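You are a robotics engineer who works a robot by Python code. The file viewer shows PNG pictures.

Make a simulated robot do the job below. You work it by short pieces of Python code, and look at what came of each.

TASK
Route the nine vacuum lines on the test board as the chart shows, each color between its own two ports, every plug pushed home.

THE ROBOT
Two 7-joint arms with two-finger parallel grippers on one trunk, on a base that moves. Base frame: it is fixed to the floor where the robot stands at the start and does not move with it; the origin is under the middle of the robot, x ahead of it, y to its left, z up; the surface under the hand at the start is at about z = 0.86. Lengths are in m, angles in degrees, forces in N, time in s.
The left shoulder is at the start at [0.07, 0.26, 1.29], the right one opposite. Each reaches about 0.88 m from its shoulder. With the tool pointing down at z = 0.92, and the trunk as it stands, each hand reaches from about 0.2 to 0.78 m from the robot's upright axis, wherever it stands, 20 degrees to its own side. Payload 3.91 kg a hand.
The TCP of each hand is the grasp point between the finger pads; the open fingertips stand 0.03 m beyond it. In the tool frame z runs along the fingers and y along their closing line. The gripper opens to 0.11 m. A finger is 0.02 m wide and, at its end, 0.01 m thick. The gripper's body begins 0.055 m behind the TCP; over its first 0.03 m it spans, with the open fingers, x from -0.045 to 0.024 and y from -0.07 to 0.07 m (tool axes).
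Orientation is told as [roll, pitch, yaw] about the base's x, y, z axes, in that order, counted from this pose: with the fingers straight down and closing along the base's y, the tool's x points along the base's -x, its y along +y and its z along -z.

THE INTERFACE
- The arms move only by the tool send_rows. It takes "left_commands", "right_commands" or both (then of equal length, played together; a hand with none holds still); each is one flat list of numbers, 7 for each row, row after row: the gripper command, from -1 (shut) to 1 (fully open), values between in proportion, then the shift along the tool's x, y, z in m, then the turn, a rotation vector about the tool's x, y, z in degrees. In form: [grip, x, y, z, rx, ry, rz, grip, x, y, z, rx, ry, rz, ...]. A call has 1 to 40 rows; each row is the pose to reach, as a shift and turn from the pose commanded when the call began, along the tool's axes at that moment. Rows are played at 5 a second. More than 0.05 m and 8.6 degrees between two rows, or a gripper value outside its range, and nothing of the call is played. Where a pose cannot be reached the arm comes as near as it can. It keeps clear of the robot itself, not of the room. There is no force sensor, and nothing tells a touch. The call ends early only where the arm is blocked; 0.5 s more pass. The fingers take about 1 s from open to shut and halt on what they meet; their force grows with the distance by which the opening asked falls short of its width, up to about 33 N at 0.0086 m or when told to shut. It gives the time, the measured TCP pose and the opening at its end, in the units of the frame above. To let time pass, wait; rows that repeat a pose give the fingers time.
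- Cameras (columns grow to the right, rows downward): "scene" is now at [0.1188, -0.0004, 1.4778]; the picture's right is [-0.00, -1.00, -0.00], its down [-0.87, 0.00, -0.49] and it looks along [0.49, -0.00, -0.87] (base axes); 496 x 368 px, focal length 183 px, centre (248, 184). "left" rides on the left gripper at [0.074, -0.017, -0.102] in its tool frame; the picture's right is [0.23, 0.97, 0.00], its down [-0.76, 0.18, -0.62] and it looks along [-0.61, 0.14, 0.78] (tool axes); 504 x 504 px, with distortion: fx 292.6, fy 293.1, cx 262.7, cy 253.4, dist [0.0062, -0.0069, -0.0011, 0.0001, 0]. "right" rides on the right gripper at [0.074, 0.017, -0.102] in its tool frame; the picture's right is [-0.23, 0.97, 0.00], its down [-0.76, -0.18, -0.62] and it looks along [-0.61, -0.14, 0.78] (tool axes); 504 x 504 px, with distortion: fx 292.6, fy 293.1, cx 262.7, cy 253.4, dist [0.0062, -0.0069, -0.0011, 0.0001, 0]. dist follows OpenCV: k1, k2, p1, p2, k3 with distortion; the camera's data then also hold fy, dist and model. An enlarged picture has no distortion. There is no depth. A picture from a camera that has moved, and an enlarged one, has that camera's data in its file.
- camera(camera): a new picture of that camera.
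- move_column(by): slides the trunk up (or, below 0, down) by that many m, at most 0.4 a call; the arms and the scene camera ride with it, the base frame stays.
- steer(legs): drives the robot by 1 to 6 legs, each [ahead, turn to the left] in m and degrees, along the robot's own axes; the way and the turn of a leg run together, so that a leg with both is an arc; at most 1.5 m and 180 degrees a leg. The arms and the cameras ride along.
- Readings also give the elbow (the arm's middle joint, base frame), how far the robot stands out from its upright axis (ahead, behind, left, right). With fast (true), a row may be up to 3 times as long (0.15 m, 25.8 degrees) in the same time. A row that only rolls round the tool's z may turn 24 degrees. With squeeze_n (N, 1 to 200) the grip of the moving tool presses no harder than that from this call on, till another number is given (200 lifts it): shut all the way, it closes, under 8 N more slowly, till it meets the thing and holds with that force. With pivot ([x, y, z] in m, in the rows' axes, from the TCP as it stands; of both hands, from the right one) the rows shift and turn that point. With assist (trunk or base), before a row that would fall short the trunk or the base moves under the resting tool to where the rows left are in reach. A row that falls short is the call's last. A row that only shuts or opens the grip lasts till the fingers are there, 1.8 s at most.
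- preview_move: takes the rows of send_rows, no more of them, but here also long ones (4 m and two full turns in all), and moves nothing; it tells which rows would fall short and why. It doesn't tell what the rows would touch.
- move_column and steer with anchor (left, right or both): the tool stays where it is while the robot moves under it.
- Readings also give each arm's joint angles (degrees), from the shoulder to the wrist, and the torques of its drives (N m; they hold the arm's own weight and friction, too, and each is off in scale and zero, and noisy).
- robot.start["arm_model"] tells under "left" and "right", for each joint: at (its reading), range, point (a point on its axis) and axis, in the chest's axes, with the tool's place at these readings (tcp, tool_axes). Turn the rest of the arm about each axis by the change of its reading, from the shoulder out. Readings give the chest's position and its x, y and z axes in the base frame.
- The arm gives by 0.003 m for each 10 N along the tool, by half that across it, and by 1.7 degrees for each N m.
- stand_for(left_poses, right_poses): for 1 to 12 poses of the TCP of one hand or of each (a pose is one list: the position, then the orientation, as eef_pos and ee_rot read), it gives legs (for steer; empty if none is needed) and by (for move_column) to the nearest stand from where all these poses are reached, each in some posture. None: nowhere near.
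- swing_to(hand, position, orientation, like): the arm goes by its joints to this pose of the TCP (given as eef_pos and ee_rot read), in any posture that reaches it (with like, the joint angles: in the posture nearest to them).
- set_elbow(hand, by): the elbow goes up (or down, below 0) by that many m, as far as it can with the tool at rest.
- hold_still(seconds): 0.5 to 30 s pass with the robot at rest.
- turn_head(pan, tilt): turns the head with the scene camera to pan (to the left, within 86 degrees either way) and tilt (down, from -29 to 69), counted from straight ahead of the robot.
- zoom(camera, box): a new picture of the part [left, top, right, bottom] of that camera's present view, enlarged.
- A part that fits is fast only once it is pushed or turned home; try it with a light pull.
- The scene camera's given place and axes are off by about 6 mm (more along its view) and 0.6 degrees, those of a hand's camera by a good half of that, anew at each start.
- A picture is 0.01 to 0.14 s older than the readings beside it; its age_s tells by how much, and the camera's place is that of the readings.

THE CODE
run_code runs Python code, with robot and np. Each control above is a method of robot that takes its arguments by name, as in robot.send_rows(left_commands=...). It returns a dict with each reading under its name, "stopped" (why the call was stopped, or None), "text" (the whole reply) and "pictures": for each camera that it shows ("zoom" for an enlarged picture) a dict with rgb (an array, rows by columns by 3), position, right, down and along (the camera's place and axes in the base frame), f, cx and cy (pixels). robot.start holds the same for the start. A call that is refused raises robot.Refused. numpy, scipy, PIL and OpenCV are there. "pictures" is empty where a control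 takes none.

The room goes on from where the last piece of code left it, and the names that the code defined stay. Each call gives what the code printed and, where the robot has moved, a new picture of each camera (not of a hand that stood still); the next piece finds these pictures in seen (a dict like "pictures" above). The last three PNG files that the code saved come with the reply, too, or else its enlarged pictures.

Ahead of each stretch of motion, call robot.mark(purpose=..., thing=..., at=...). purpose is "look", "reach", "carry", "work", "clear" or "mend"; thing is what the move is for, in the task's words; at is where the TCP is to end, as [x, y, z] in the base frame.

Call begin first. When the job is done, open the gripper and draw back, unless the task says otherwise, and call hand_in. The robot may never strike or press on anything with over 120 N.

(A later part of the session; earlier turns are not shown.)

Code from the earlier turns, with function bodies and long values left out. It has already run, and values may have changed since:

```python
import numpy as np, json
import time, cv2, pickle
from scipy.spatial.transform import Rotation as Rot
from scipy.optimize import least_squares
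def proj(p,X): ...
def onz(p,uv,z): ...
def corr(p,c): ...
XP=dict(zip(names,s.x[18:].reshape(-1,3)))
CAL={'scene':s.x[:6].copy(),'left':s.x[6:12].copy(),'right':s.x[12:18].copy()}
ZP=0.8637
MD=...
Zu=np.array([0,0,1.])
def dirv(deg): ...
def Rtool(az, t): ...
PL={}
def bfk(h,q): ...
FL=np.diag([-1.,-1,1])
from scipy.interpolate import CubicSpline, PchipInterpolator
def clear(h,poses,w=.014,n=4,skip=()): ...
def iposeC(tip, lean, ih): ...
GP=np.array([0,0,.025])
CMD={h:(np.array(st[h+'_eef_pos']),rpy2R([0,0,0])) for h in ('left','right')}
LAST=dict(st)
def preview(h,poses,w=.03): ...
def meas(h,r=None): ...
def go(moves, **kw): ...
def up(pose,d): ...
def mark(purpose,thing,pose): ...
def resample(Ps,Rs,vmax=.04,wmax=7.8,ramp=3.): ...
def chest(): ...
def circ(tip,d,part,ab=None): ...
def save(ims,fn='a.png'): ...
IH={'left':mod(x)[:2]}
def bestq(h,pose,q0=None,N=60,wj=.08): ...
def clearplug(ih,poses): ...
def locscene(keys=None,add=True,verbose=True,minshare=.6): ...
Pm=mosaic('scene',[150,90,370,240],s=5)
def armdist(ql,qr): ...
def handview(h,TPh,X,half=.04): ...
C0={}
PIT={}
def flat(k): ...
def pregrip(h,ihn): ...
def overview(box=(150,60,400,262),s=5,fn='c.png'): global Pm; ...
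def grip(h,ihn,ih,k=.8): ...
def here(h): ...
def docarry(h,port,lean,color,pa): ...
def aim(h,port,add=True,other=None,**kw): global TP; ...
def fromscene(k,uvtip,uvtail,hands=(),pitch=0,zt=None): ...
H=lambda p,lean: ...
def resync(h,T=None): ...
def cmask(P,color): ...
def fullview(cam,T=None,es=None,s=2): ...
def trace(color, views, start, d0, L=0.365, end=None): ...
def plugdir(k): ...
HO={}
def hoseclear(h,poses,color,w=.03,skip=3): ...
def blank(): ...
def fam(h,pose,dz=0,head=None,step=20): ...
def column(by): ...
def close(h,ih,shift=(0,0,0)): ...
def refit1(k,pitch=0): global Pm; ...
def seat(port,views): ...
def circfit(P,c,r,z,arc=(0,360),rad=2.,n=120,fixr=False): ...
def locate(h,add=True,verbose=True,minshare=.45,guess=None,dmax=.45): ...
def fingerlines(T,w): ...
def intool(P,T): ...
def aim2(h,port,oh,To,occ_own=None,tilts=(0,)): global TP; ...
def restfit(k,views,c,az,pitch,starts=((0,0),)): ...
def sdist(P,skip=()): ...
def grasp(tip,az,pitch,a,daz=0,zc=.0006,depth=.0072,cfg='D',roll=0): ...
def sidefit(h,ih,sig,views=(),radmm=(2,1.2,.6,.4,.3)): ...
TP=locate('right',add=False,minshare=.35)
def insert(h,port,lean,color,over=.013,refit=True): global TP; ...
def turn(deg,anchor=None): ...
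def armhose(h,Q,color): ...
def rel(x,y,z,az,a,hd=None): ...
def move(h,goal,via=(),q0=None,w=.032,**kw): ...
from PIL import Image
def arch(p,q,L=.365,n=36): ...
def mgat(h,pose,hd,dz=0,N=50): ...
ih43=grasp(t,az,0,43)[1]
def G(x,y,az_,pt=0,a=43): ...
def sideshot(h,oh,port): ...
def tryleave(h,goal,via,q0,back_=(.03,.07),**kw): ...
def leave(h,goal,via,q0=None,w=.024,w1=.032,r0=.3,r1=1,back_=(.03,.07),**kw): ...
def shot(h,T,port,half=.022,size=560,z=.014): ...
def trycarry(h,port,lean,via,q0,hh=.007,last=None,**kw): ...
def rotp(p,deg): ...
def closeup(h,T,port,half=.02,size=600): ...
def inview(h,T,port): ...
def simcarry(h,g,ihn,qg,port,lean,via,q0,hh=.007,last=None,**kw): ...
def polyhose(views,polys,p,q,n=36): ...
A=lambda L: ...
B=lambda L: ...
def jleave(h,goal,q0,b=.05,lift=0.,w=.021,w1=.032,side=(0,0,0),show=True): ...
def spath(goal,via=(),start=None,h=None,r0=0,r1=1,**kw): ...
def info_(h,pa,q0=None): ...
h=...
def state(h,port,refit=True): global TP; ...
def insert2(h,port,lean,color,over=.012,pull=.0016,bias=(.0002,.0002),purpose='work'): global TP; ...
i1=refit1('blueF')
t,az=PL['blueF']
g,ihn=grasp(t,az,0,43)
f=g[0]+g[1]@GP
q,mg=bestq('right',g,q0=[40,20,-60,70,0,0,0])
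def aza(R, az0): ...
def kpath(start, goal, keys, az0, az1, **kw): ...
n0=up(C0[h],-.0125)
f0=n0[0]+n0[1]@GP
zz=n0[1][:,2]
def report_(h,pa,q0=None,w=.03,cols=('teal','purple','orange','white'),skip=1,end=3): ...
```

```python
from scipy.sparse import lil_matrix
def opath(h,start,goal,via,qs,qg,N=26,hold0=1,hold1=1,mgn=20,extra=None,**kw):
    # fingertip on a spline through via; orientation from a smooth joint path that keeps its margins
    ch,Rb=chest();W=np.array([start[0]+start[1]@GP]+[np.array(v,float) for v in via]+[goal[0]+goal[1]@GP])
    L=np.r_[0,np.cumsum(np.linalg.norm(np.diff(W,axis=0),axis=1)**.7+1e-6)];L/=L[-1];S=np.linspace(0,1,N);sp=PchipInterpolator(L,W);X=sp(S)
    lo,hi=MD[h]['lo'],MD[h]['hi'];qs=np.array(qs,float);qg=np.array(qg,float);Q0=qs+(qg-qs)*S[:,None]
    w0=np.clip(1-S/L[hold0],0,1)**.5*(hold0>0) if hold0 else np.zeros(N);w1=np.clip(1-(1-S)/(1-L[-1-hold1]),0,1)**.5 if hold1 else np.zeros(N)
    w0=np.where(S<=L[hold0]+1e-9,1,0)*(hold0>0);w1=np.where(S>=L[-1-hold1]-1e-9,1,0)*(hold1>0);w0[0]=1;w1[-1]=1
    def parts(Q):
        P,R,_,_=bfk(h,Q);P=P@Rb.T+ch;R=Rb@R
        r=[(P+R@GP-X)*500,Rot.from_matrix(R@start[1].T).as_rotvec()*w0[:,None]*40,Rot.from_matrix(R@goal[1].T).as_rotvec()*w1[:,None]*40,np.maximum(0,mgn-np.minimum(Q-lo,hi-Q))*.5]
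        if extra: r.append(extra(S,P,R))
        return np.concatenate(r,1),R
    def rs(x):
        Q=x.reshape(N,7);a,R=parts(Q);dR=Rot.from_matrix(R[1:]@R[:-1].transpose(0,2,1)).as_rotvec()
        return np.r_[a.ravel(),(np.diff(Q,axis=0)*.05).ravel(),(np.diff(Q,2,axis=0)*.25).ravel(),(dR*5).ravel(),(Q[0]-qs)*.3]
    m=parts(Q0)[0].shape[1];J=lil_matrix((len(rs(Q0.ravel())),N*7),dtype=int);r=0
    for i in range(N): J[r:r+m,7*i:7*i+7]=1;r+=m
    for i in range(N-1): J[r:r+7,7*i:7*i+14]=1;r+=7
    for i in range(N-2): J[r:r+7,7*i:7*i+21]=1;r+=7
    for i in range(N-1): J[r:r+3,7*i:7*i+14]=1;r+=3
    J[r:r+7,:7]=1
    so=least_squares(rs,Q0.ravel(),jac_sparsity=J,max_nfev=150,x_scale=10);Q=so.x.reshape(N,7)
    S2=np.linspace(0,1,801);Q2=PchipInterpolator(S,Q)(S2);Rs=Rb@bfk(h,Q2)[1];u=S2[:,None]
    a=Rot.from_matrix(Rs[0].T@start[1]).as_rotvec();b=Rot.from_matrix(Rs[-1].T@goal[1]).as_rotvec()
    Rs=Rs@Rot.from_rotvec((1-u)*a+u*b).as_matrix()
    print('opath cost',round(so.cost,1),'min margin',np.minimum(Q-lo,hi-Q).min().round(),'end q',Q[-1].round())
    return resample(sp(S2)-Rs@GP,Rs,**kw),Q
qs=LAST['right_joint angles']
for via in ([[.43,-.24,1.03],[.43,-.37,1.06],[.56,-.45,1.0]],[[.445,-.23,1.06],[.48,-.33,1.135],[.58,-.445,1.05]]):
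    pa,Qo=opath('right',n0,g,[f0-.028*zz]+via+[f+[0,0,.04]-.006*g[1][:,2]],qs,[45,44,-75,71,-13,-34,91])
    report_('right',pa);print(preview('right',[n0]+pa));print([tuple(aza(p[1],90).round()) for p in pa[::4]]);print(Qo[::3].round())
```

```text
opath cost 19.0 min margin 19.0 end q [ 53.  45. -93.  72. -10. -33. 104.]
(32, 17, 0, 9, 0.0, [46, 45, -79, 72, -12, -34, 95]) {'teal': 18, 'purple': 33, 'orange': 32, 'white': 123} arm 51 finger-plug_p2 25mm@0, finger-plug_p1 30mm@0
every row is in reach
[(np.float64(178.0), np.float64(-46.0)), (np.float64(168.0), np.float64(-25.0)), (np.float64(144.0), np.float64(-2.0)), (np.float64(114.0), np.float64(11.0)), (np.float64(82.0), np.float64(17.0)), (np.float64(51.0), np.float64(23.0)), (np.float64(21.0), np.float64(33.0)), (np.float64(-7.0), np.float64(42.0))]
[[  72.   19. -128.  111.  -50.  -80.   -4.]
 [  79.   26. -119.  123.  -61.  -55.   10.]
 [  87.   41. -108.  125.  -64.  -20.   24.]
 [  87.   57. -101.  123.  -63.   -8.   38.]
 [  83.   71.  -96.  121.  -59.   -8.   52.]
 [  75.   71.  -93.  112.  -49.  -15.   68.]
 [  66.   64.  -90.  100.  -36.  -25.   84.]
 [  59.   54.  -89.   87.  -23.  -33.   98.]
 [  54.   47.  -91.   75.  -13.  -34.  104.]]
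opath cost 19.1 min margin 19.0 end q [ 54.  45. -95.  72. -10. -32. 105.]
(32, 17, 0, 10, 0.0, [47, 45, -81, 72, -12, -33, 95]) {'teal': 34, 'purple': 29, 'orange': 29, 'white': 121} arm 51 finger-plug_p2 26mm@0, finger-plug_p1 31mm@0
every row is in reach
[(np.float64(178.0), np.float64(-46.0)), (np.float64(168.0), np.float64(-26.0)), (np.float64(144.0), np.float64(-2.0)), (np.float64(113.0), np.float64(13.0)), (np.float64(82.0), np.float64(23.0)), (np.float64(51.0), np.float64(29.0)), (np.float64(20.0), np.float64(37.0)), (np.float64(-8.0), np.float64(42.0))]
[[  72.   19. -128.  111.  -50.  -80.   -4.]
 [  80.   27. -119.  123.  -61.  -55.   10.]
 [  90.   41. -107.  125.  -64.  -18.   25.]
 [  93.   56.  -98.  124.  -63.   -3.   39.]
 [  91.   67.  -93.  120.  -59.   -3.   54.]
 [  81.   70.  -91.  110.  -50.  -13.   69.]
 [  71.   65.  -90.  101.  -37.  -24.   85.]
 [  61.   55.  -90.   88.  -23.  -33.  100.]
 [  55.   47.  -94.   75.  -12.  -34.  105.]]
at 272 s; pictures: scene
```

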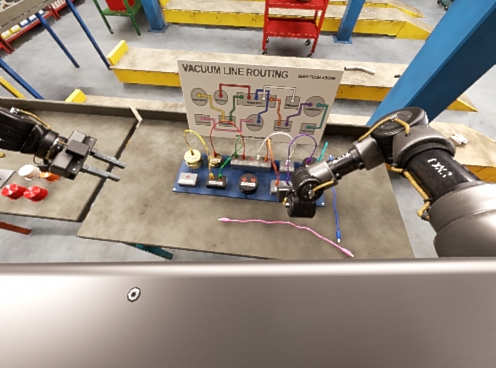

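```python
for p in pa[:6]: print((p[0]+p[1]@GP).round(3),aza(p[1],177).round(),clear('right',[p],.022,n=3))
for p in pa[-5:]: print((p[0]+p[1]@GP).round(3),aza(p[1],0).round(),clear('right',[p],.032,n=3))
```

```text
[ 0.479 -0.19   0.923] [178. -46.] finger-plug_p2 4mm@0, finger-purge 6mm@0, finger-plug_p1 10mm@0
[ 0.467 -0.189  0.933] [179. -43.] finger-plug_p2 9mm@0, finger-purge 15mm@0, finger-plug_p1 17mm@0
[ 0.462 -0.189  0.943] [177. -38.] finger-plug_p2 14mm@0, finger-plug_p1 21mm@0, finger-purge 25mm@0
[ 0.457 -0.192  0.958] [173. -32.] finger-plug_p2 25mm@0, finger-plug_p1 33mm@0, finger-purge 40mm@0
[ 0.454 -0.196  0.975] [168. -26.] finger-plug_p2 40mm@0, finger-plug_p1 48mm@0, finger-purge 57mm@0
[ 0.451 -0.201  0.993] [163. -19.] finger-plug_p2 57mm@0, finger-plug_p1 66mm@0, finger-purge 77mm@0
[ 0.629 -0.443  0.957] [-1. 41.] body-plug_c2 51mm@0, body-can 63mm@0, finger-can 68mm@0
[ 0.638 -0.442  0.927] [-8. 42.] body-can 35mm@0, body-plug_c2 37mm@0, finger-chart 55mm@0
[ 0.643 -0.442  0.897] [-11.  43.] body-can 17mm@0, finger-table 26mm@0, body-plug_c2 32mm@0
[ 0.644 -0.442  0.877] [-11.  43.] finger-table 7mm@0, body-can 13mm@0, finger-board 30mm@0
[ 0.644 -0.443  0.871] [-11.  43.] finger-table 1mm@0, body-can 12mm@0, finger-board 28mm@0
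at 272 s; pictures: none, as the robot has not moved
```

```python
P_=[n0,n0]+pa;W=[0,.022]+list(np.interp(np.arange(len(pa)),[6,20],[.022,.030]))
mark('clear','purple line plug in purge valve',pa[5]);
# one flowing move: the mark changes between two calls only if split, so mark the whole way as the reach
mark('reach','blue line far plug',g);go({'right':(P_,W)})
ih,im=pregrip('right',ihn);print(ihn,ih);save([im])
TL=locate('left',add=False,dmax=.75,guess=meas('left'),verbose=False)
save([closeup('left',TL,p,size=500) for p in ('p2','p1')],'b.png');overview((80,90,390,266),4)
```

```text
right t 279.2 pos [ 0.6274 -0.4388  0.8907] err mm [-0.1  0.5  1.1] deg [-0.2  -0.27 -0.22] open 0.0297 q [ 56  45 -98  72  -9 -32 107] chest z 1.3995 stopped None
inhand change axial,y,e2 [ 0.5  -0.94 -2.43] tilt [-0.05 -1.05] sd [0.27 0.04 0.08] [0.09 0.11]
(array([-1.59875040e-02,  5.76936488e-17,  4.58449211e-02]), array([-7.31353702e-01,  3.09249890e-17,  6.81998360e-01])) (array([-0.01435238, -0.00095987,  0.04831933]), array([-0.71878439, -0.00081425,  0.69523258]))
at 279 s; pictures: scene, right, a.png, b.png, c.png
```

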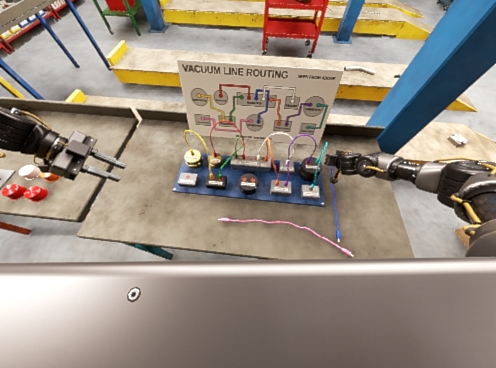

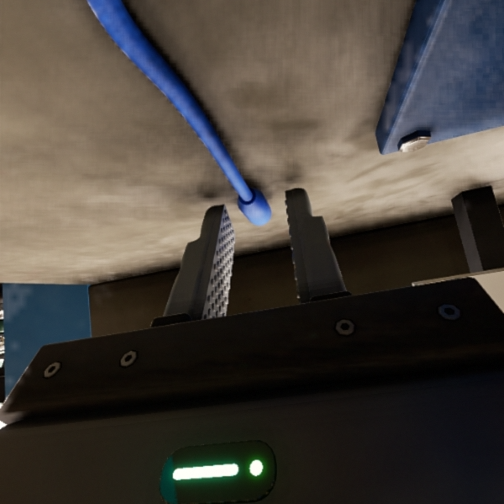

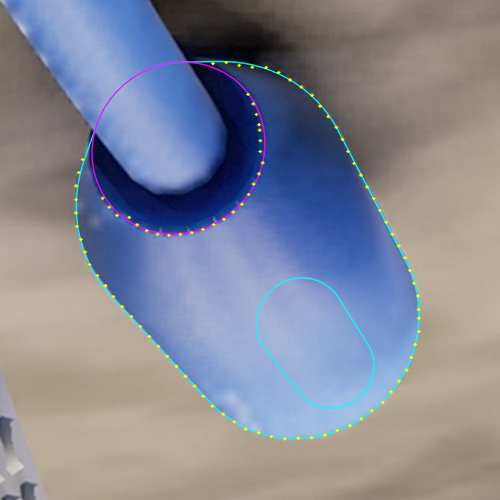

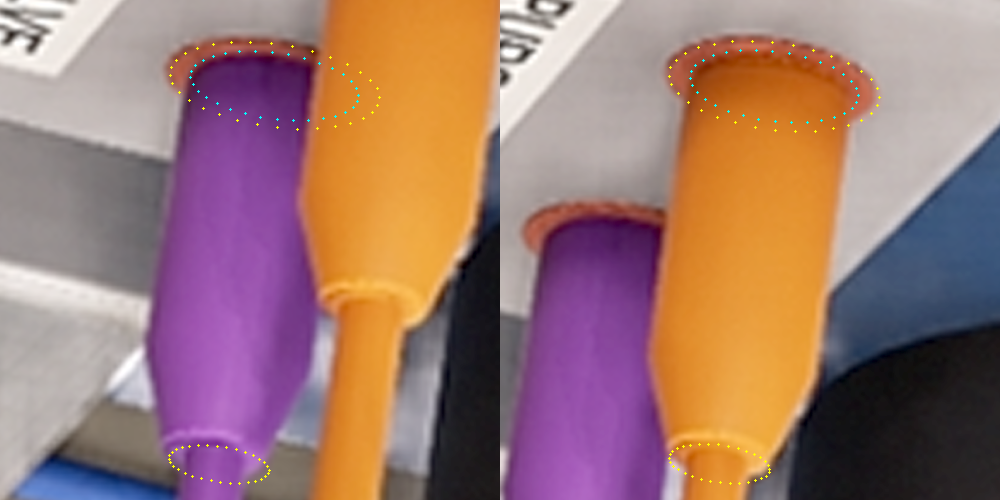

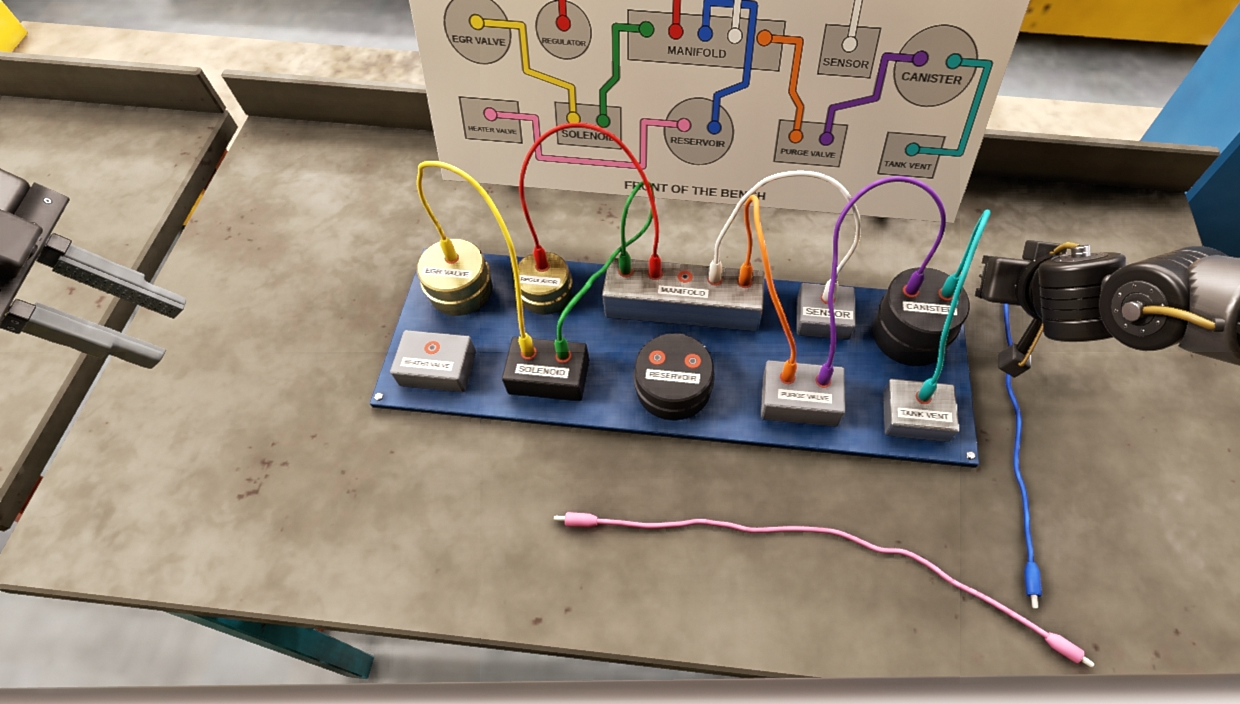

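```python
im=grip('right',ihn,ih);print(IH['right'])
es=locscene(add=False,verbose=False);TL=locate('left',add=False,dmax=.75,guess=meas('left'),verbose=False)
V=[fullview('scene',es=es),fullview('left',TL)]
Image.fromarray(V[0]['rgb'][130:430,530:1030]).resize((1000,600),Image.BICUBIC).save('b.png')
Image.fromarray(V[1]['rgb'][280:630,500:850]).resize((1050,1050),Image.BICUBIC).save('d.png');save([im])
```

```text
shift mm [ 0.2 -0.8 -1.9]
right t 279.9 pos [ 0.6273 -0.439   0.8898] err mm [-0.5  1.2  2.1] deg [-0.2  -0.27 -0.22] open 0.012 q [ 56  44 -98  71  -9 -32 107] chest z 1.3995 stopped None
inhand change axial,y,e2 [0.06 0.17 1.03] tilt [ 0.   -0.03] sd [0.23 0.04 0.07] [0.14 0.11]
(array([-0.01582685,  0.00017092,  0.0464478 ]), array([-7.18455523e-01,  8.48498166e-05,  6.95572897e-01]))
at 280 s; pictures: scene, right, b.png, d.png, a.png
```

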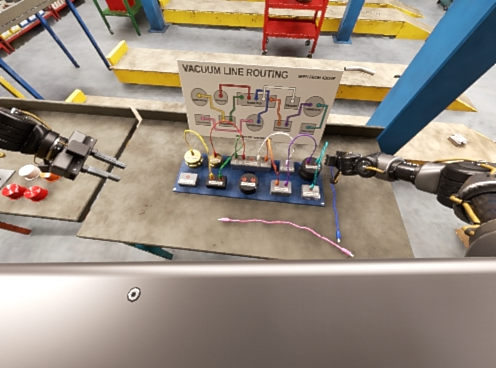

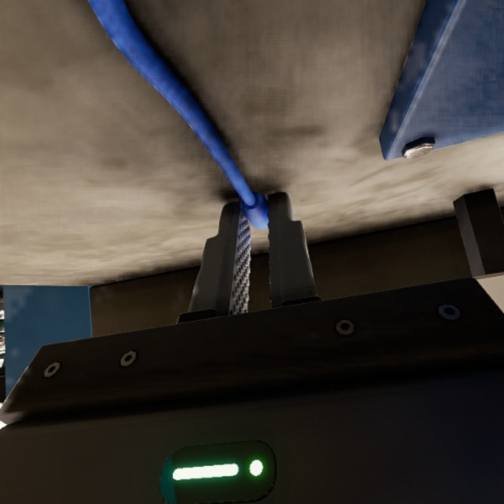

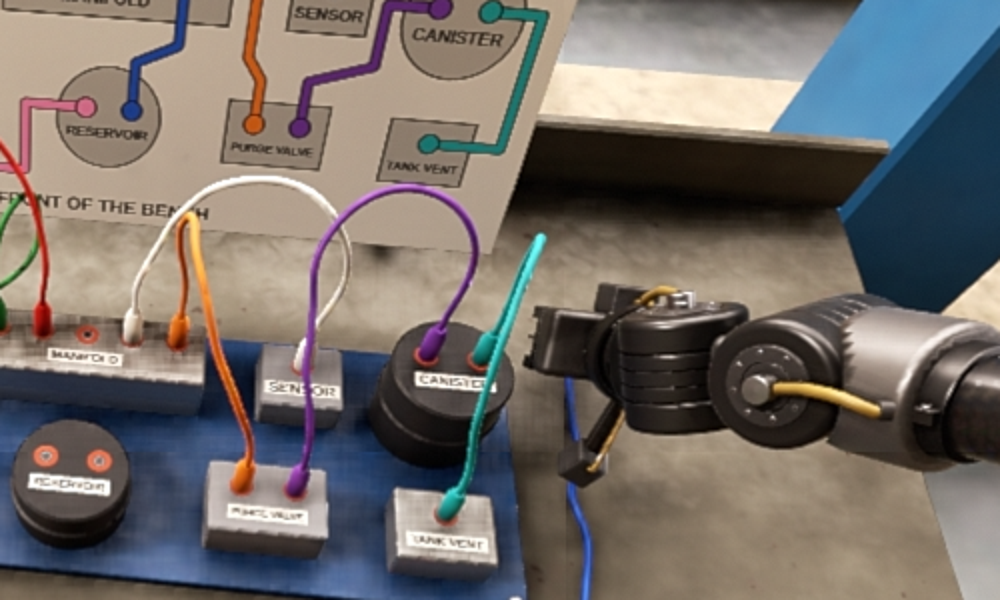

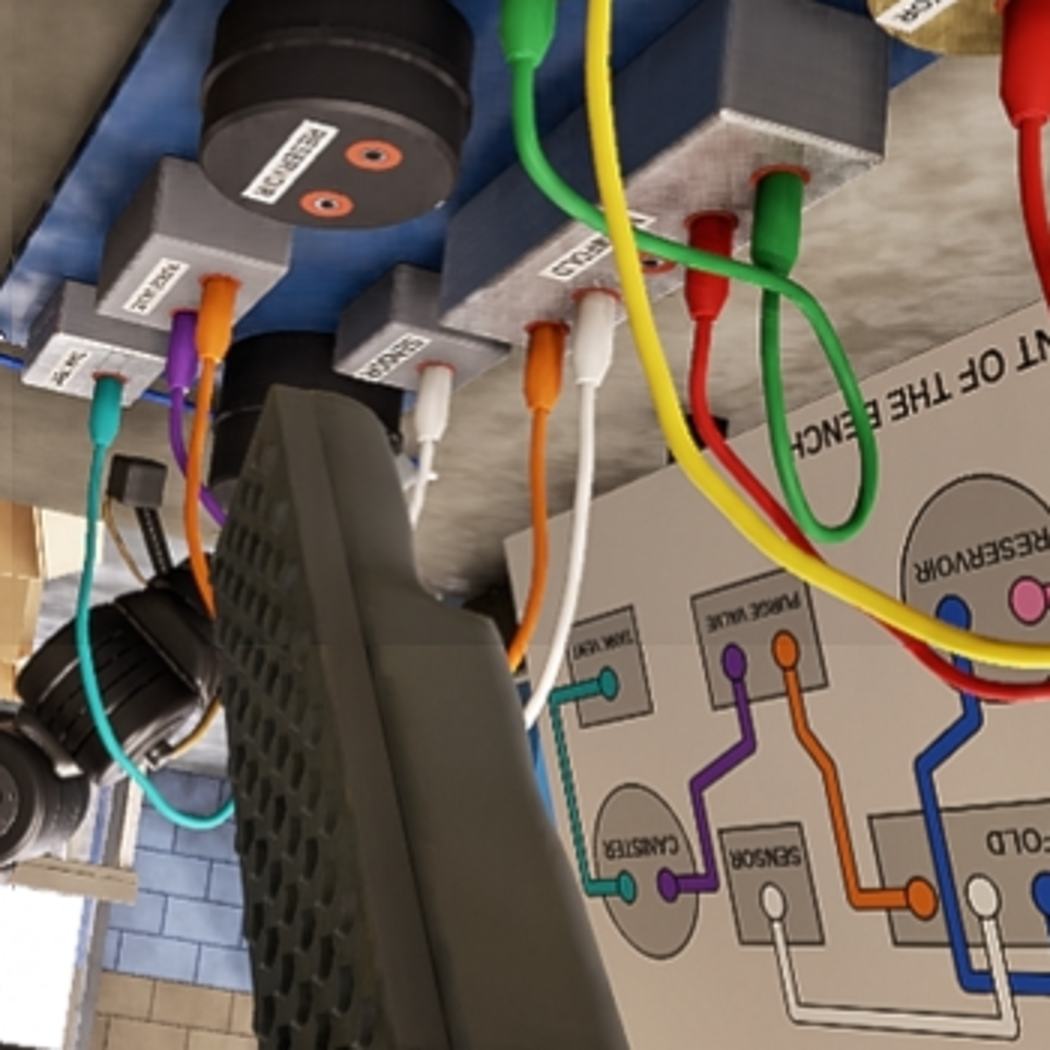

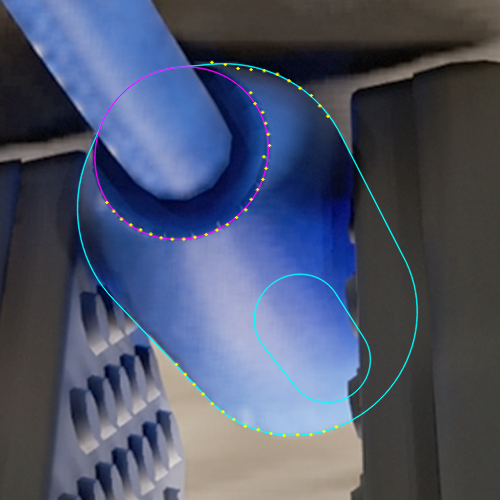

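```python
A=lambda L:np.array(L)/2+[530,130];B=lambda L:np.array(L)/3+[500,280]
HO['orange']=polyhose(V,[A([(247,462),(243,420),(222,360),(207,300),(197,240),(190,213),(182,225),(184,270),(181,315)]),B([(210,360),(200,430),(192,510),(200,580),(215,620),(270,700),(370,745),(460,722),(515,668),(538,600),(543,500),(541,410)])],'p1','m5')
print(HO['orange'][::4].round(3))
s0=here('right');h='right'
for lean in (166,171,176):
    ip=iposeC(XP['m3']-[0,0,.012],lean,IH[h]);q,mg=bestq(h,ip,q0=[55,5,-95,75,-35,-70,-45])
    print(lean,q.round(),round(mg),clear(h,[ip],.021,n=3),{c:min(hoseclear(h,[ip],c,.021).values()) for c in ('white','orange','red','green')})
lean=170;ip=iposeC(XP['m3']+[0,0,.007],lean,IH[h]);f1=ip[0]+ip[1]@GP;qg,mg=bestq(h,ip,q0=[55,5,-95,75,-35,-70,-45])
via=[s0+[-.004,-.003,.045],[.585,-.45,1.04],[.495,-.41,1.13],[.425,-.295,1.14],[.42,-.15,1.085],[.48,-.045,1.025],[.57,-.04,1.0],f1+[0,0,.022]+.008*dirv(lean)]
pa,Qo=opath(h,CMD[h],ip,via,LAST['right_joint angles'],qg,N=32,hold0=1,hold1=2)
Q=report_(h,pa,w=.014,cols=('teal','purple','orange','white','red','green'));print(preview(h,pa+[up(ip,-.032)],0),min(armdist(np.array(LAST['left_joint angles']),q) for q in Q))
Nt=PL['blueN'][0]-.044*dirv(PL['blueN'][1])
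for p in pa[::2]:
    tl=p[0]+p[1]@(IH[h][0]-.044*IH[h][1]);dd=p[1]@IH[h][1];print(tl.round(3),aza(p[1],90).round(),'pitch',np.degrees(np.arcsin(dd[2])).round(),'toN',np.linalg.norm(tl-Nt).round(3))
```

```text
polyhose cost 20.3 len 0.353 top [ 0.56  -0.11   1.084]
[[ 0.496 -0.153  0.94 ]
 [ 0.495 -0.144  0.98 ]
 [ 0.498 -0.133  1.019]
 [ 0.512 -0.119  1.054]
 [ 0.541 -0.111  1.079]
 [ 0.579 -0.11   1.08 ]
 [ 0.611 -0.114  1.056]
 [ 0.624 -0.122  1.02 ]
 [ 0.62  -0.117  0.981]]
166 [ 53.   5. -84.  75. -32. -77. -57.] 28 finger-man 4mm@0, finger-plug_m2 5mm@0, finger-plug_m4 7mm@0 {'white': 14, 'orange': 33, 'red': 12, 'green': 34}
171 [ 56.   7. -90.  77. -36. -72. -52.] 30 finger-man 4mm@0, finger-plug_m2 6mm@0, finger-plug_m4 7mm@0 {'white': 12, 'orange': 30, 'red': 14, 'green': 41}
176 [ 58.   9. -93.  80. -32. -68. -56.] 32 finger-man 4mm@0, finger-plug_m4 5mm@0, finger-plug_m2 6mm@0 {'white': 10, 'orange': 25, 'red': 16, 'green': 42}
opath cost 20.7 min margin 19.0 end q [ 50.   8. -80.  81. -26. -78. -69.]
(37, 0, 32, 22, 0.0, [64, 3, -96, 76, -55, -67, -27]) {'teal': 43, 'purple': 76, 'orange': 14, 'white': 14, 'red': 13, 'green': 46} arm 46 finger-plug_m2 50mm@30, finger-plug_m4 51mm@30
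every row is in reach 0.2643494368531063
[ 0.627 -0.44   0.873] [-11.  43.] pitch -1.0 toN 0.336
[ 0.62  -0.444  0.923] [-9. 43.] pitch -1.0 toN 0.335
[ 0.595 -0.451  0.988] [ 5. 43.] pitch -1.0 toN 0.33
[ 0.566 -0.456  1.04 ] [19. 43.] pitch -1.0 toN 0.329
[ 0.534 -0.451  1.083] [33. 43.] pitch -1.0 toN 0.33
[ 0.502 -0.436  1.118] [48. 42.] pitch -2.0 toN 0.329
[ 0.472 -0.413  1.13 ] [64. 40.] pitch -4.0 toN 0.318
[ 0.446 -0.375  1.135] [79. 40.] pitch -4.0 toN 0.307
[ 0.43  -0.329  1.137] [93. 40.] pitch -4.0 toN 0.305
[ 0.429 -0.276  1.132] [107.  39.] pitch -4.0 toN 0.312
[ 0.431 -0.216  1.109] [122.  34.] pitch -8.0 toN 0.319
[ 0.433 -0.162  1.086] [139.  22.] pitch -16.0 toN 0.335
[ 0.445 -0.111  1.067] [158.   3.] pitch -28.0 toN 0.363
[ 0.467 -0.071  1.05 ] [171. -17.] pitch -41.0 toN 0.393
[ 0.491 -0.054  1.037] [178. -32.] pitch -55.0 toN 0.412
[ 0.523 -0.048  1.03 ] [178. -41.] pitch -69.0 toN 0.43
[ 0.566 -0.043  1.021] [174. -46.] pitch -83.0 toN 0.454
[ 0.617 -0.049  0.991] [170. -46.] pitch -90.0 toN 0.473
code202:14: RuntimeWarning: invalid value encountered in arcsin
  tl=p[0]+p[1]@(IH[h][0]-.044*IH[h][1]);dd=p[1]@IH[h][1];print(tl.round(3),aza(p[1],90).round(),'pitch',np.degrees(np.arcsin(dd[2])).round(),'toN',np.linalg.norm(tl-Nt).round(3))
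[ 0.626 -0.051  0.967] [170. -46.] pitch nan toN 0.473
at 280 s; pictures: scene
```

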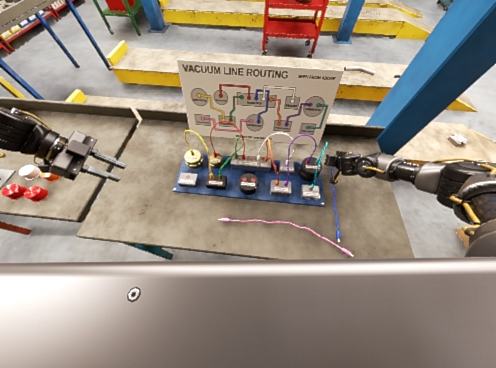

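```python
ax=IH[h][1]
def extra(S,P,R):
    F=P+R@GP;d=R@ax;w=np.clip((-F[:,1]-.09)/.08,0,1)
    return np.c_[np.maximum(0,.3-d[:,0])*w*25]
via=[s0+[-.004,-.003,.045],[.585,-.45,1.04],[.495,-.40,1.12],[.43,-.285,1.125],[.42,-.14,1.07],[.47,-.04,1.02],[.565,-.038,1.0],f1+[0,0,.022]+.008*dirv(lean)]
pa,Qo=opath(h,CMD[h],ip,via,LAST['right_joint angles'],qg,N=32,hold0=1,hold1=1,extra=extra)
Q=report_(h,pa,w=.014,cols=('teal','purple','orange','white','red','green'));print(preview(h,pa+[up(ip,-.032)],0),min(armdist(np.array(LAST['left_joint angles']),q) for q in Q))
for p,q in zip(pa[::2],Q[::2]):
    tl=p[0]+p[1]@(IH[h][0]-.044*IH[h][1]);dd=p[1]@IH[h][1];print(tl.round(3),'az',np.degrees(np.arctan2(dd[1],dd[0])).round(),'pitch',np.degrees(np.arcsin(np.clip(dd[2],-1,1))).round(),'toN',np.linalg.norm(tl-Nt).round(3),q.round(),{c:min(hoseclear(h,[p],c,.014).values()) for c in ('teal','orange')})
```

```text
opath cost 15.2 min margin 20.0 end q [  74.   -3. -115.   75.  -60.  -55.   -5.]
(36, 20, 14, 9, 0.0, [72, -1, -110, 75, -59, -58, -9]) {'teal': 43, 'purple': 76, 'orange': 10, 'white': 14, 'red': 13, 'green': 46} arm 50 finger-plug_m2 32mm@29, finger-plug_m4 33mm@29
every row is in reach 0.27396914161049063
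[ 0.627 -0.44   0.872] az -11.0 pitch -1.0 toN 0.336 [ 55.  45. -96.  73. -10. -32. 106.] {'teal': 41, 'orange': 204}
[ 0.62  -0.444  0.924] az -10.0 pitch -2.0 toN 0.335 [ 57.  51. -90.  82. -18. -35. 105.] {'teal': 45, 'orange': 226}
[ 0.591 -0.449  0.997] az -2.0 pitch -4.0 toN 0.329 [ 61.  61. -84.  95. -30. -29. 105.] {'teal': 70, 'orange': 259}
[ 0.548 -0.448  1.063] az 8.0 pitch -7.0 toN 0.326 [ 66.  70. -80. 105. -42. -19. 105.] {'teal': 103, 'orange': 286}
[ 0.496 -0.421  1.111] az 20.0 pitch -9.0 toN 0.318 [ 71.  75. -77. 114. -51.  -8. 105.] {'teal': 92, 'orange': 278}
[ 0.449 -0.374  1.123] az 34.0 pitch -14.0 toN 0.298 [ 75.  74. -78. 120. -58.   1. 105.] {'teal': 81, 'orange': 237}
[ 0.42  -0.312  1.126] az 48.0 pitch -16.0 toN 0.293 [ 79.  68. -81. 124. -60.   7. 105.] {'teal': 65, 'orange': 192}
[ 0.413 -0.241  1.112] az 60.0 pitch -17.0 toN 0.303 [ 81.  57. -86. 124. -60.   5. 104.] {'teal': 75, 'orange': 133}
[ 0.413 -0.177  1.081] az 69.0 pitch -17.0 toN 0.314 [ 81.  45. -91. 124. -59.  -3. 100.] {'teal': 76, 'orange': 78}
[ 0.42  -0.128  1.059] az 78.0 pitch -19.0 toN 0.336 [ 81.  35. -96. 122. -58. -12.  93.] {'teal': 113, 'orange': 62}
[ 0.439 -0.089  1.042] az 86.0 pitch -22.0 toN 0.365 [  82.   26. -100.  118.  -58.  -18.   83.] {'teal': 113, 'orange': 54}
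[ 0.461 -0.063  1.03 ] az 93.0 pitch -27.0 toN 0.389 [  83.   18. -104.  114.  -59.  -24.   73.] {'teal': 116, 'orange': 52}
[ 0.483 -0.056  1.024] az 100.0 pitch -36.0 toN 0.402 [  85.   13. -107.  110.  -60.  -28.   63.] {'teal': 124, 'orange': 61}
[ 0.513 -0.053  1.021] az 104.0 pitch -45.0 toN 0.418 [  86.    9. -110.  106.  -61.  -32.   52.] {'teal': 133, 'orange': 52}
[ 0.548 -0.049  1.019] az 107.0 pitch -56.0 toN 0.438 [  86.    5. -113.  100.  -62.  -37.   39.] {'teal': 154, 'orange': 25}
[ 0.578 -0.046  1.013] az 108.0 pitch -68.0 toN 0.457 [  84.    1. -114.   94.  -64.  -43.   26.] {'teal': 175, 'orange': 11}
[ 0.609 -0.049  0.999] az 107.0 pitch -82.0 toN 0.47 [  80.   -1. -115.   85.  -64.  -50.   10.] {'teal': 182, 'orange': 10}
[ 0.625 -0.05   0.973] az -71.0 pitch -90.0 toN 0.473 [  74.   -2. -113.   76.  -61.  -57.   -6.] {'teal': 188, 'orange': 23}
at 280 s; pictures: scene
```

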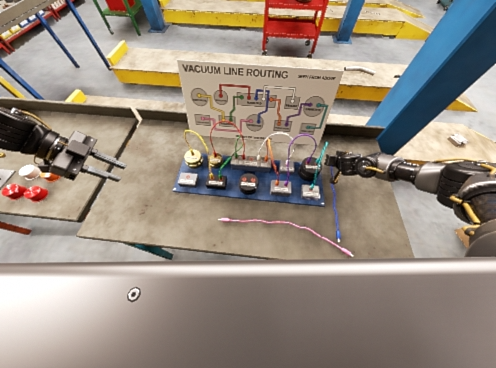

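```python
def extra(S,P,R):
    F=P+R@GP;d=R@ax;w=np.clip((-F[:,1]-.10)/.08,0,1);w2=np.clip((F[:,0]-.45)/.07,0,1)*(F[:,1]>-.1)
    return np.c_[np.maximum(0,.3-d[:,0])*w*25,d[:,0]*w2*4,d[:,1]*w2*4]
via=[s0+[-.004,-.003,.045],[.585,-.45,1.04],[.495,-.40,1.12],[.43,-.285,1.125],[.42,-.14,1.07],[.47,-.035,1.015],[.565,-.034,.995],f1+[0,0,.022]+.008*dirv(lean)]
pa,Qo=opath(h,CMD[h],ip,via,LAST['right_joint angles'],qg,N=32,hold0=1,hold1=1,extra=extra)
Q=report_(h,pa,w=.014,cols=('teal','purple','orange','white','red','green'));tx=preview(h,pa+[up(ip,-.032)],0);print(tx,clearplug(IH[h],pa))
for p,q in zip(pa[14::2],Q[14::2]):
    tl=p[0]+p[1]@(IH[h][0]-.044*IH[h][1]);dd=p[1]@IH[h][1];print(tl.round(3),'az',np.degrees(np.arctan2(dd[1],dd[0])).round(),'pitch',np.degrees(np.arcsin(np.clip(dd[2],-1,1))).round(),q.round(),{c:min(hoseclear(h,[p],c,.014).values()) for c in ('teal','orange','red')})
```

```text
opath cost 19.4 min margin 20.0 end q [  74.   -3. -114.   75.  -60.  -56.   -5.]
(36, 15, 12, 11, 0.0, [74, -3, -114, 75, -59, -56, -6]) {'teal': 43, 'purple': 76, 'orange': 13, 'white': 14, 'red': 13, 'green': 46} arm 50 finger-plug_m2 45mm@29, finger-plug_m4 47mm@29
every row is in reach [4, 23, 55, 82, 96, 117, 127, 137, 145, 151, 155, 165, 172, 175, 166, 151, 142, 133, 129, 126, 124, 114, 103, 94, 86, 79, 74, 70, 66, 62, 58, 54, 35, 22, 13, 6]
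[ 0.414 -0.253  1.122] az 56.0 pitch -32.0 [  97.   47. -101.  124.  -68.    5.  117.] {'teal': 72, 'orange': 146, 'red': 319}
[ 0.413 -0.194  1.095] az 66.0 pitch -33.0 [  96.   35. -105.  124.  -65.   -1.  115.] {'teal': 94, 'orange': 91, 'red': 270}
[ 0.416 -0.152  1.074] az 75.0 pitch -34.0 [  95.   25. -109.  124.  -64.   -9.  108.] {'teal': 119, 'orange': 67, 'red': 239}
[ 0.425 -0.117  1.059] az 84.0 pitch -35.0 [  95.   17. -111.  122.  -63.  -15.   99.] {'teal': 142, 'orange': 60, 'red': 214}
[ 0.441 -0.085  1.045] az 93.0 pitch -38.0 [  94.   10. -114.  118.  -63.  -20.   89.] {'teal': 144, 'orange': 66, 'red': 191}
[ 0.458 -0.06   1.034] az 100.0 pitch -43.0 [  93.    5. -116.  114.  -63.  -26.   77.] {'teal': 153, 'orange': 80, 'red': 167}
[ 0.477 -0.048  1.026] az 107.0 pitch -50.0 [  92.    1. -118.  111.  -64.  -30.   65.] {'teal': 159, 'orange': 80, 'red': 148}
[ 0.502 -0.045  1.022] az 114.0 pitch -59.0 [  91.   -1. -119.  108.  -65.  -35.   51.] {'teal': 169, 'orange': 65, 'red': 124}
[ 0.542 -0.041  1.017] az 116.0 pitch -70.0 [  88.   -2. -120.  101.  -65.  -42.   34.] {'teal': 176, 'orange': 29, 'red': 87}
[ 0.594 -0.042  1.004] az 111.0 pitch -82.0 [  83.   -3. -119.   89.  -64.  -49.   14.] {'teal': 183, 'orange': 14, 'red': 33}
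[ 0.625 -0.051  0.973] az 16.0 pitch -90.0 [  76.   -3. -116.   76.  -60.  -54.   -2.] {'teal': 187, 'orange': 22, 'red': 13}
at 280 s; pictures: scene
```

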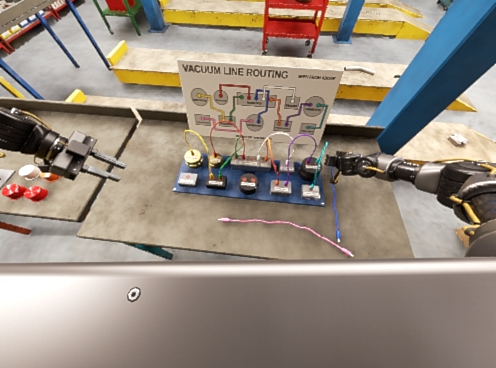

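```python
assert tx.startswith('every')
docarry('right','m3',lean,'blue',pa)
aim('right','m3',other='left');overview((80,90,390,266),4)
```

```text
right t 287.5 pos [ 0.6068 -0.0477  0.969 ] err mm [ 2.8 -1.   2. ] deg [ 0.12 -0.1  -0.25] open 0.012 q [  79   -7 -125   75  -58  -48    4] chest z 1.4012 stopped None
locate right true-cmd mm [0.78 0.39 1.18] deg [ 0.05 -0.03 -0.13] reg(0.65,0.4) m1(0.68,0.1) m4(0.67,0.2)
inhand change axial,y,e2 [ 0.03 -0.09 -0.05] tilt [-0.34  0.99] sd [0.15 0.04 0.05] [0.13 0.14]
tip-port mm [0.44 0.7  8.17] axis tilt deg [-0.88  0.56]
at 288 s; pictures: scene, right, a.png, c.png
```

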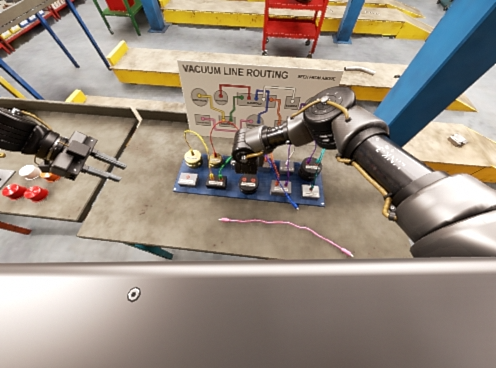

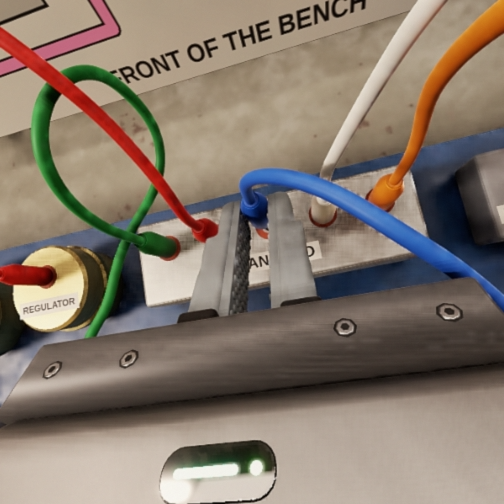

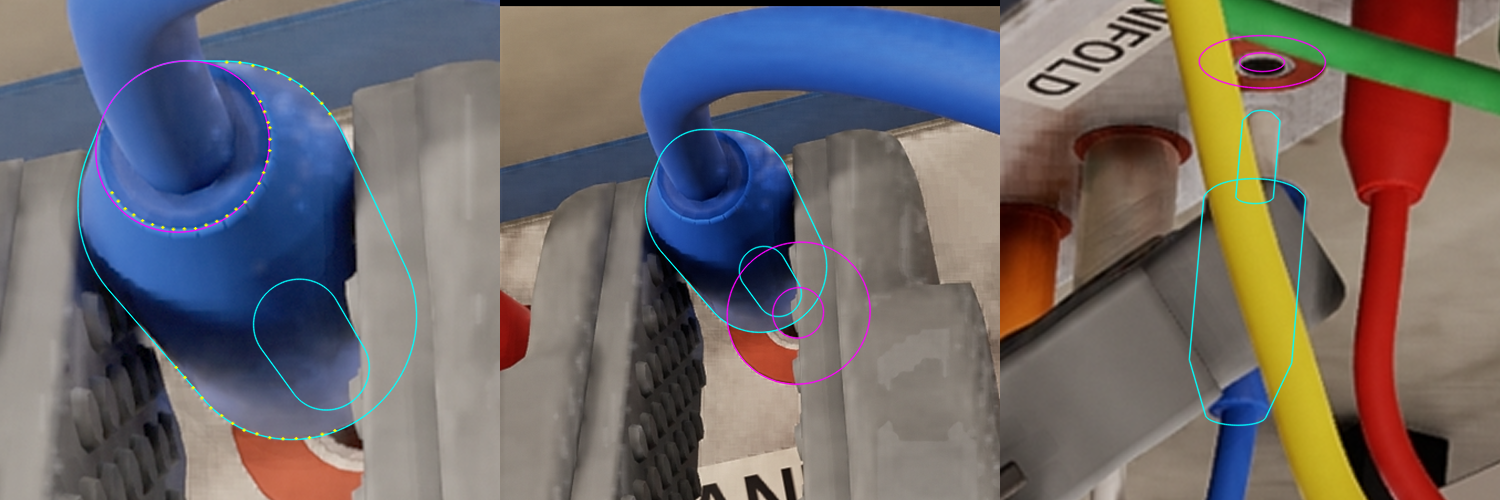

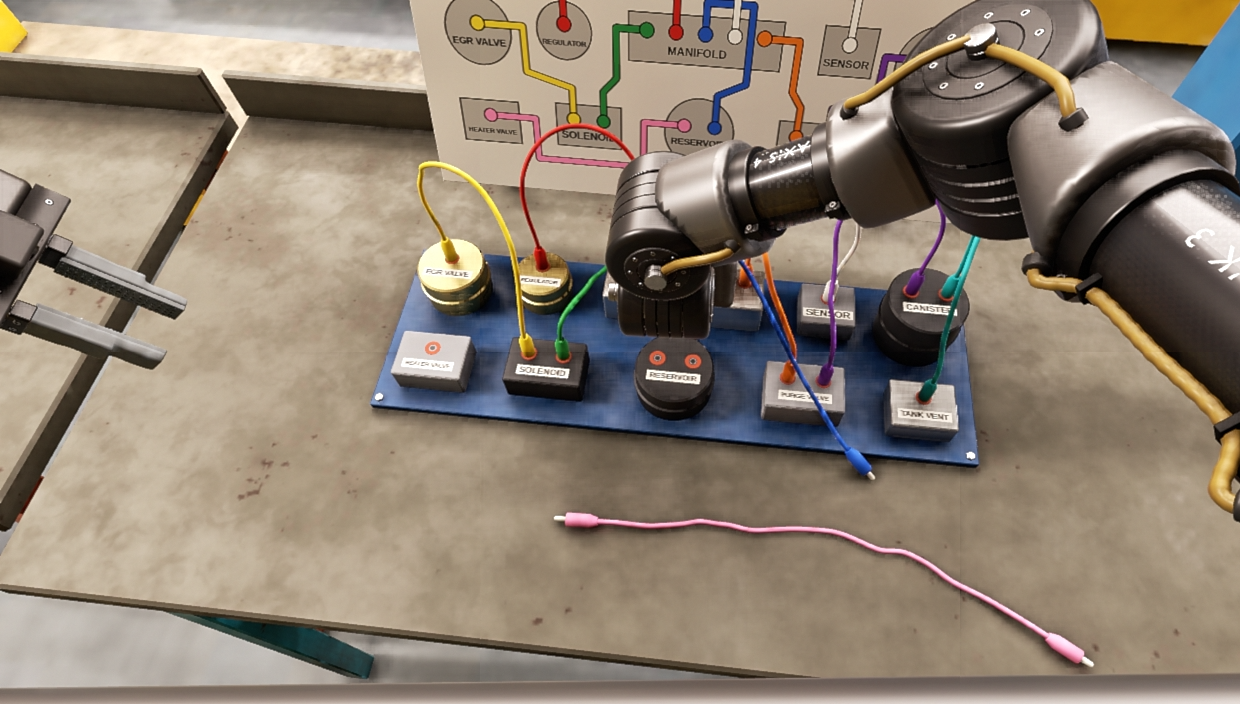

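```python
ok=insert2('right','m3',lean,'blue',over=.014,pull=.0018);print(ok)
TL=locate('left',add=False,dmax=.75,guess=meas('left'),verbose=False)
save([closeup('left',TL,p,size=500) for p in ('m3','m2')])
```

```text
right t 289.2 pos [ 0.6045 -0.047   0.9475] err mm [ 1.5 -0.1 15.3] deg [-0.21 -2.   -0.34] open 0.012 q [  75   -7 -125   71  -53  -53   -1] chest z 1.4007 stopped None
locate right true-cmd mm [-0.57  0.43 15.17] deg [0.02 0.02 0.01] reg(0.69,0.0) m1(0.67,0.2) m4(0.65,0.2)
inhand change axial,y,e2 [ 0.04 -0.04 -0.01] tilt [0.04 0.12] sd [0.15 0.03 0.05] [0.12 0.13]
tip-port mm [ 2.600e-01  1.000e-02 -1.145e+01] axis tilt deg [ 1.83 -0.27]
force [-2.2 -3.1 23.8]
right t 290.0 pos [ 0.6037 -0.0475  0.9474] err mm [ 0.7 -0.6 -1.4] deg [ 0.03 -0.12 -0.11] open 0.012 q [  76   -6 -124   72  -55  -52   -1] chest z 1.4012 stopped None
locate right true-cmd mm [ 0.62  0.2  -0.73] deg [ 0.02 -0.01 -0.04] reg(0.60,0.2) m1(0.68,0.1) m4(0.64,0.1)
inhand change axial,y,e2 [ 0.05 -0.01  0.  ] tilt [0.   0.02] sd [0.15 0.03 0.06] [0.12 0.13]
tip-port mm [  0.05   0.05 -11.61] axis tilt deg [-0.05 -0.02]
force [-1.4 -4.1 -1.9]
bottom -11.45 after pull -11.61
True
at 290 s; pictures: scene, right, a.png
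```

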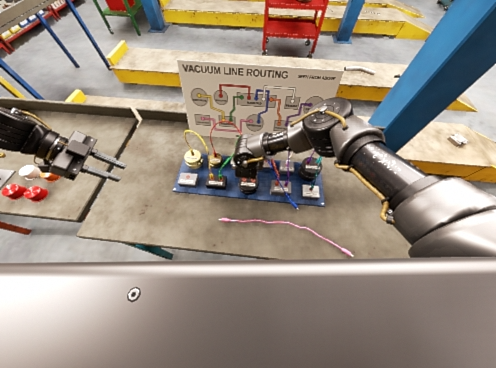

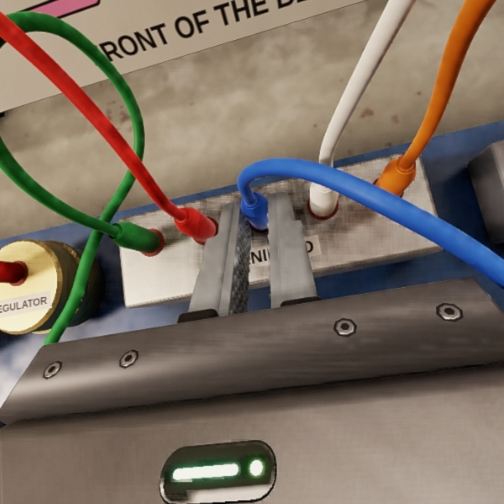

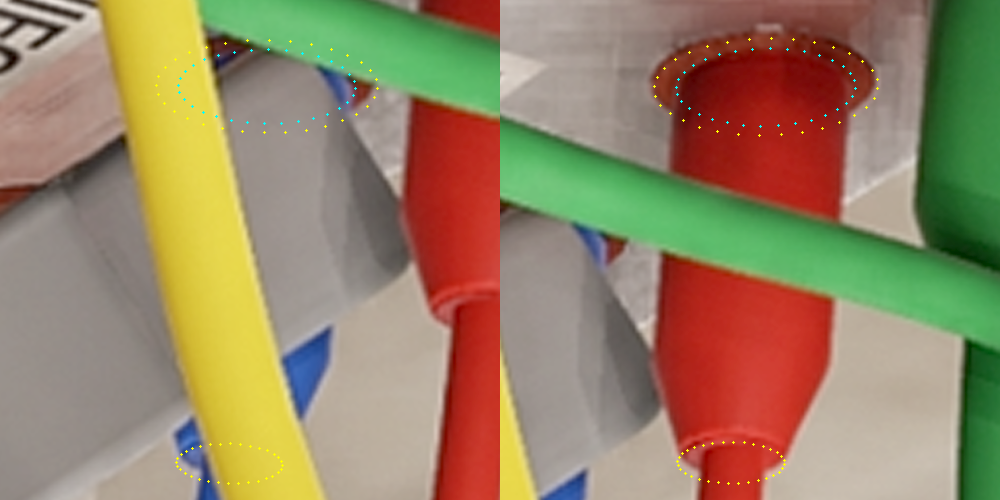

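```python
def tailshot(h,T,port,half=.008,size=500,z=.030):
    v=handview(h,T,XP[port]+[0,0,z],.02)
    c=proj(v,XP[port]+[0,0,z]);dep=(XP[port]-v['position'])@v['along'];r=half*v['f']/dep;k=size/(2*r)
    M=np.array([[k,0,size/2-k*c[0]],[0,k,size/2-k*c[1]]]);im=cv2.warpAffine(v['rgb'],M,(size,size),flags=cv2.INTER_CUBIC)
    im=np.clip((im/255.)**.7*255,0,255).astype(np.uint8)
    for X,col in ((circ(XP[port]+[0,0,.0321],Zu,[(0,.004)]),(255,255,0)),(circ(XP[port]+[0,0,.0241],Zu,[(0,.00677)]),(0,255,255))):
        for u in proj(v,X)[::2]: cv2.circle(im,tuple((M@np.r_[u,1]).round().astype(int).tolist()),1,col,-1)
    return im
save([tailshot('left',TL,p) for p in ('m3','m2','m4')])
for p in ('m2','m4','m1'): seat(p,[handview('right',TP,XP[p]+[0,0,.02],.025)])
```

```text
m2 depth mm 12.41 +- 0.26 tilt [-0.   0.4]
m4 depth mm 10.56 +- 0.43 tilt [ 0.2 -0.3]
m1 depth mm 12.17 +- 0.23 tilt [-0.   0.1]
at 290 s; pictures: a.png
```

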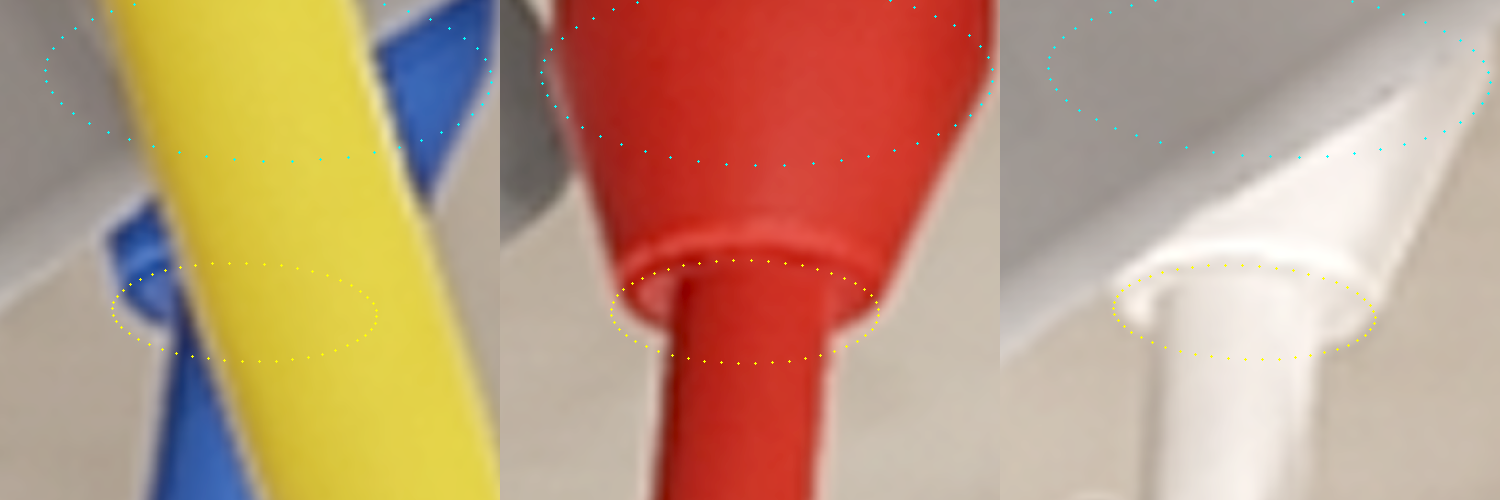

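```python
overview((80,90,390,266),4)
ims=fromscene('blueN',(873,478),(848,450),pitch=-28)
i1=refit1('pinkL');PL['pinkR']=(onz(corr(corr(Pm,locscene(add=False,verbose=False)),CAL['scene']),(1093,665),ZP),-125.);i2=refit1('pinkR')
save(ims+[x[0] if isinstance(x,list) else x for x in (i1,i2)])
t,az=PL['blueN'];pt=PIT['blueN']
T3=[('bN L r%d'%r,'left',grasp(t,az,pt,42+pt,roll=r)[0]) for r in (0,15,30,-15)]+[('r2 L %d'%l,'left',iposeC(XP['r2'],l,ih43)) for l in (160,171,180)]+[('pkL R','right',grasp(*PL['pinkL'],0,43)[0])]+[('r1 R %d'%l,'right',iposeC(XP['r1'],l,ih43)) for l in (165,175,185)]+[('pkR L','left',G(.25,-.365,232,0,43)),('pkR L pitched','left',G(.25,-.365,232,-12,31)),('heat L','left',iposeC(XP['heat'],171,ih43))]
HD=(-12,-16,-20,-24,-28,-32);print(HD)
for n,hh_,p in T3: print(n.ljust(14),' '.join('%3d'%mgat(hh_,p,hd,0,N=30) for hd in HD),clear(hh_,[p],.03,n=2))
```

```text
plug tip [ 0.3944 -0.2374  0.8619] az -130.3 pitch -30.6 sd [4.0000e-04 2.0000e-04 1.3675e+00 1.9156e+00]
pinkL [0.3652 0.0961 0.867 ] 83.1 moved mm [-5.7  1.8  0.4]
pinkR [-0.5555 -1.5292  0.867 ] -125.0 moved mm [0. 0. 0.]
(-12, -16, -20, -24, -28, -32)
bN L r0          6  12  18  22  27  25 finger-board 2mm@0, finger-table 11mm@0
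bN L r15        15  20  24  27  31  34 finger-board 5mm@0, finger-table 5mm@0
bN L r30        23  27  31  35  39  37 finger-table 1mm@0, finger-board 9mm@0
bN L r-15       -1   1   8  16  22  26 finger-board -4mm@0, finger-table 5mm@0
r2 L 160        38  35  32  28  27  24 finger-res 15mm@0, finger-purge 61mm@0
r2 L 171        27  24  22  20  18  16 finger-res 15mm@0, finger-purge 59mm@0
r2 L 180        20  17  15  13  11   9 finger-res 15mm@0, finger-purge 58mm@0
pkL R           31  28  24  20  16  12 finger-table 1mm@0, cam-table 38mm@0
r1 R 165        19  15  11   8   4   1 finger-res 15mm@0, finger-sol 56mm@0
r1 R 175        21  20  15  11   6   6 finger-res 15mm@0, finger-sol 57mm@0
r1 R 185        28  24  20  17  13  10 finger-res 15mm@0, finger-sol 59mm@0
pkR L            2   7  13  18  23  27 finger-table 1mm@0, cam-table 38mm@0
pkR L pitched   -1   2   7  12  17  22 finger-table 2mm@0, cam-table 68mm@0
heat L          29  27  26  24  23  22 finger-heat 15mm@0, finger-board 48mm@0
at 290 s; pictures: c.png, a.png
```

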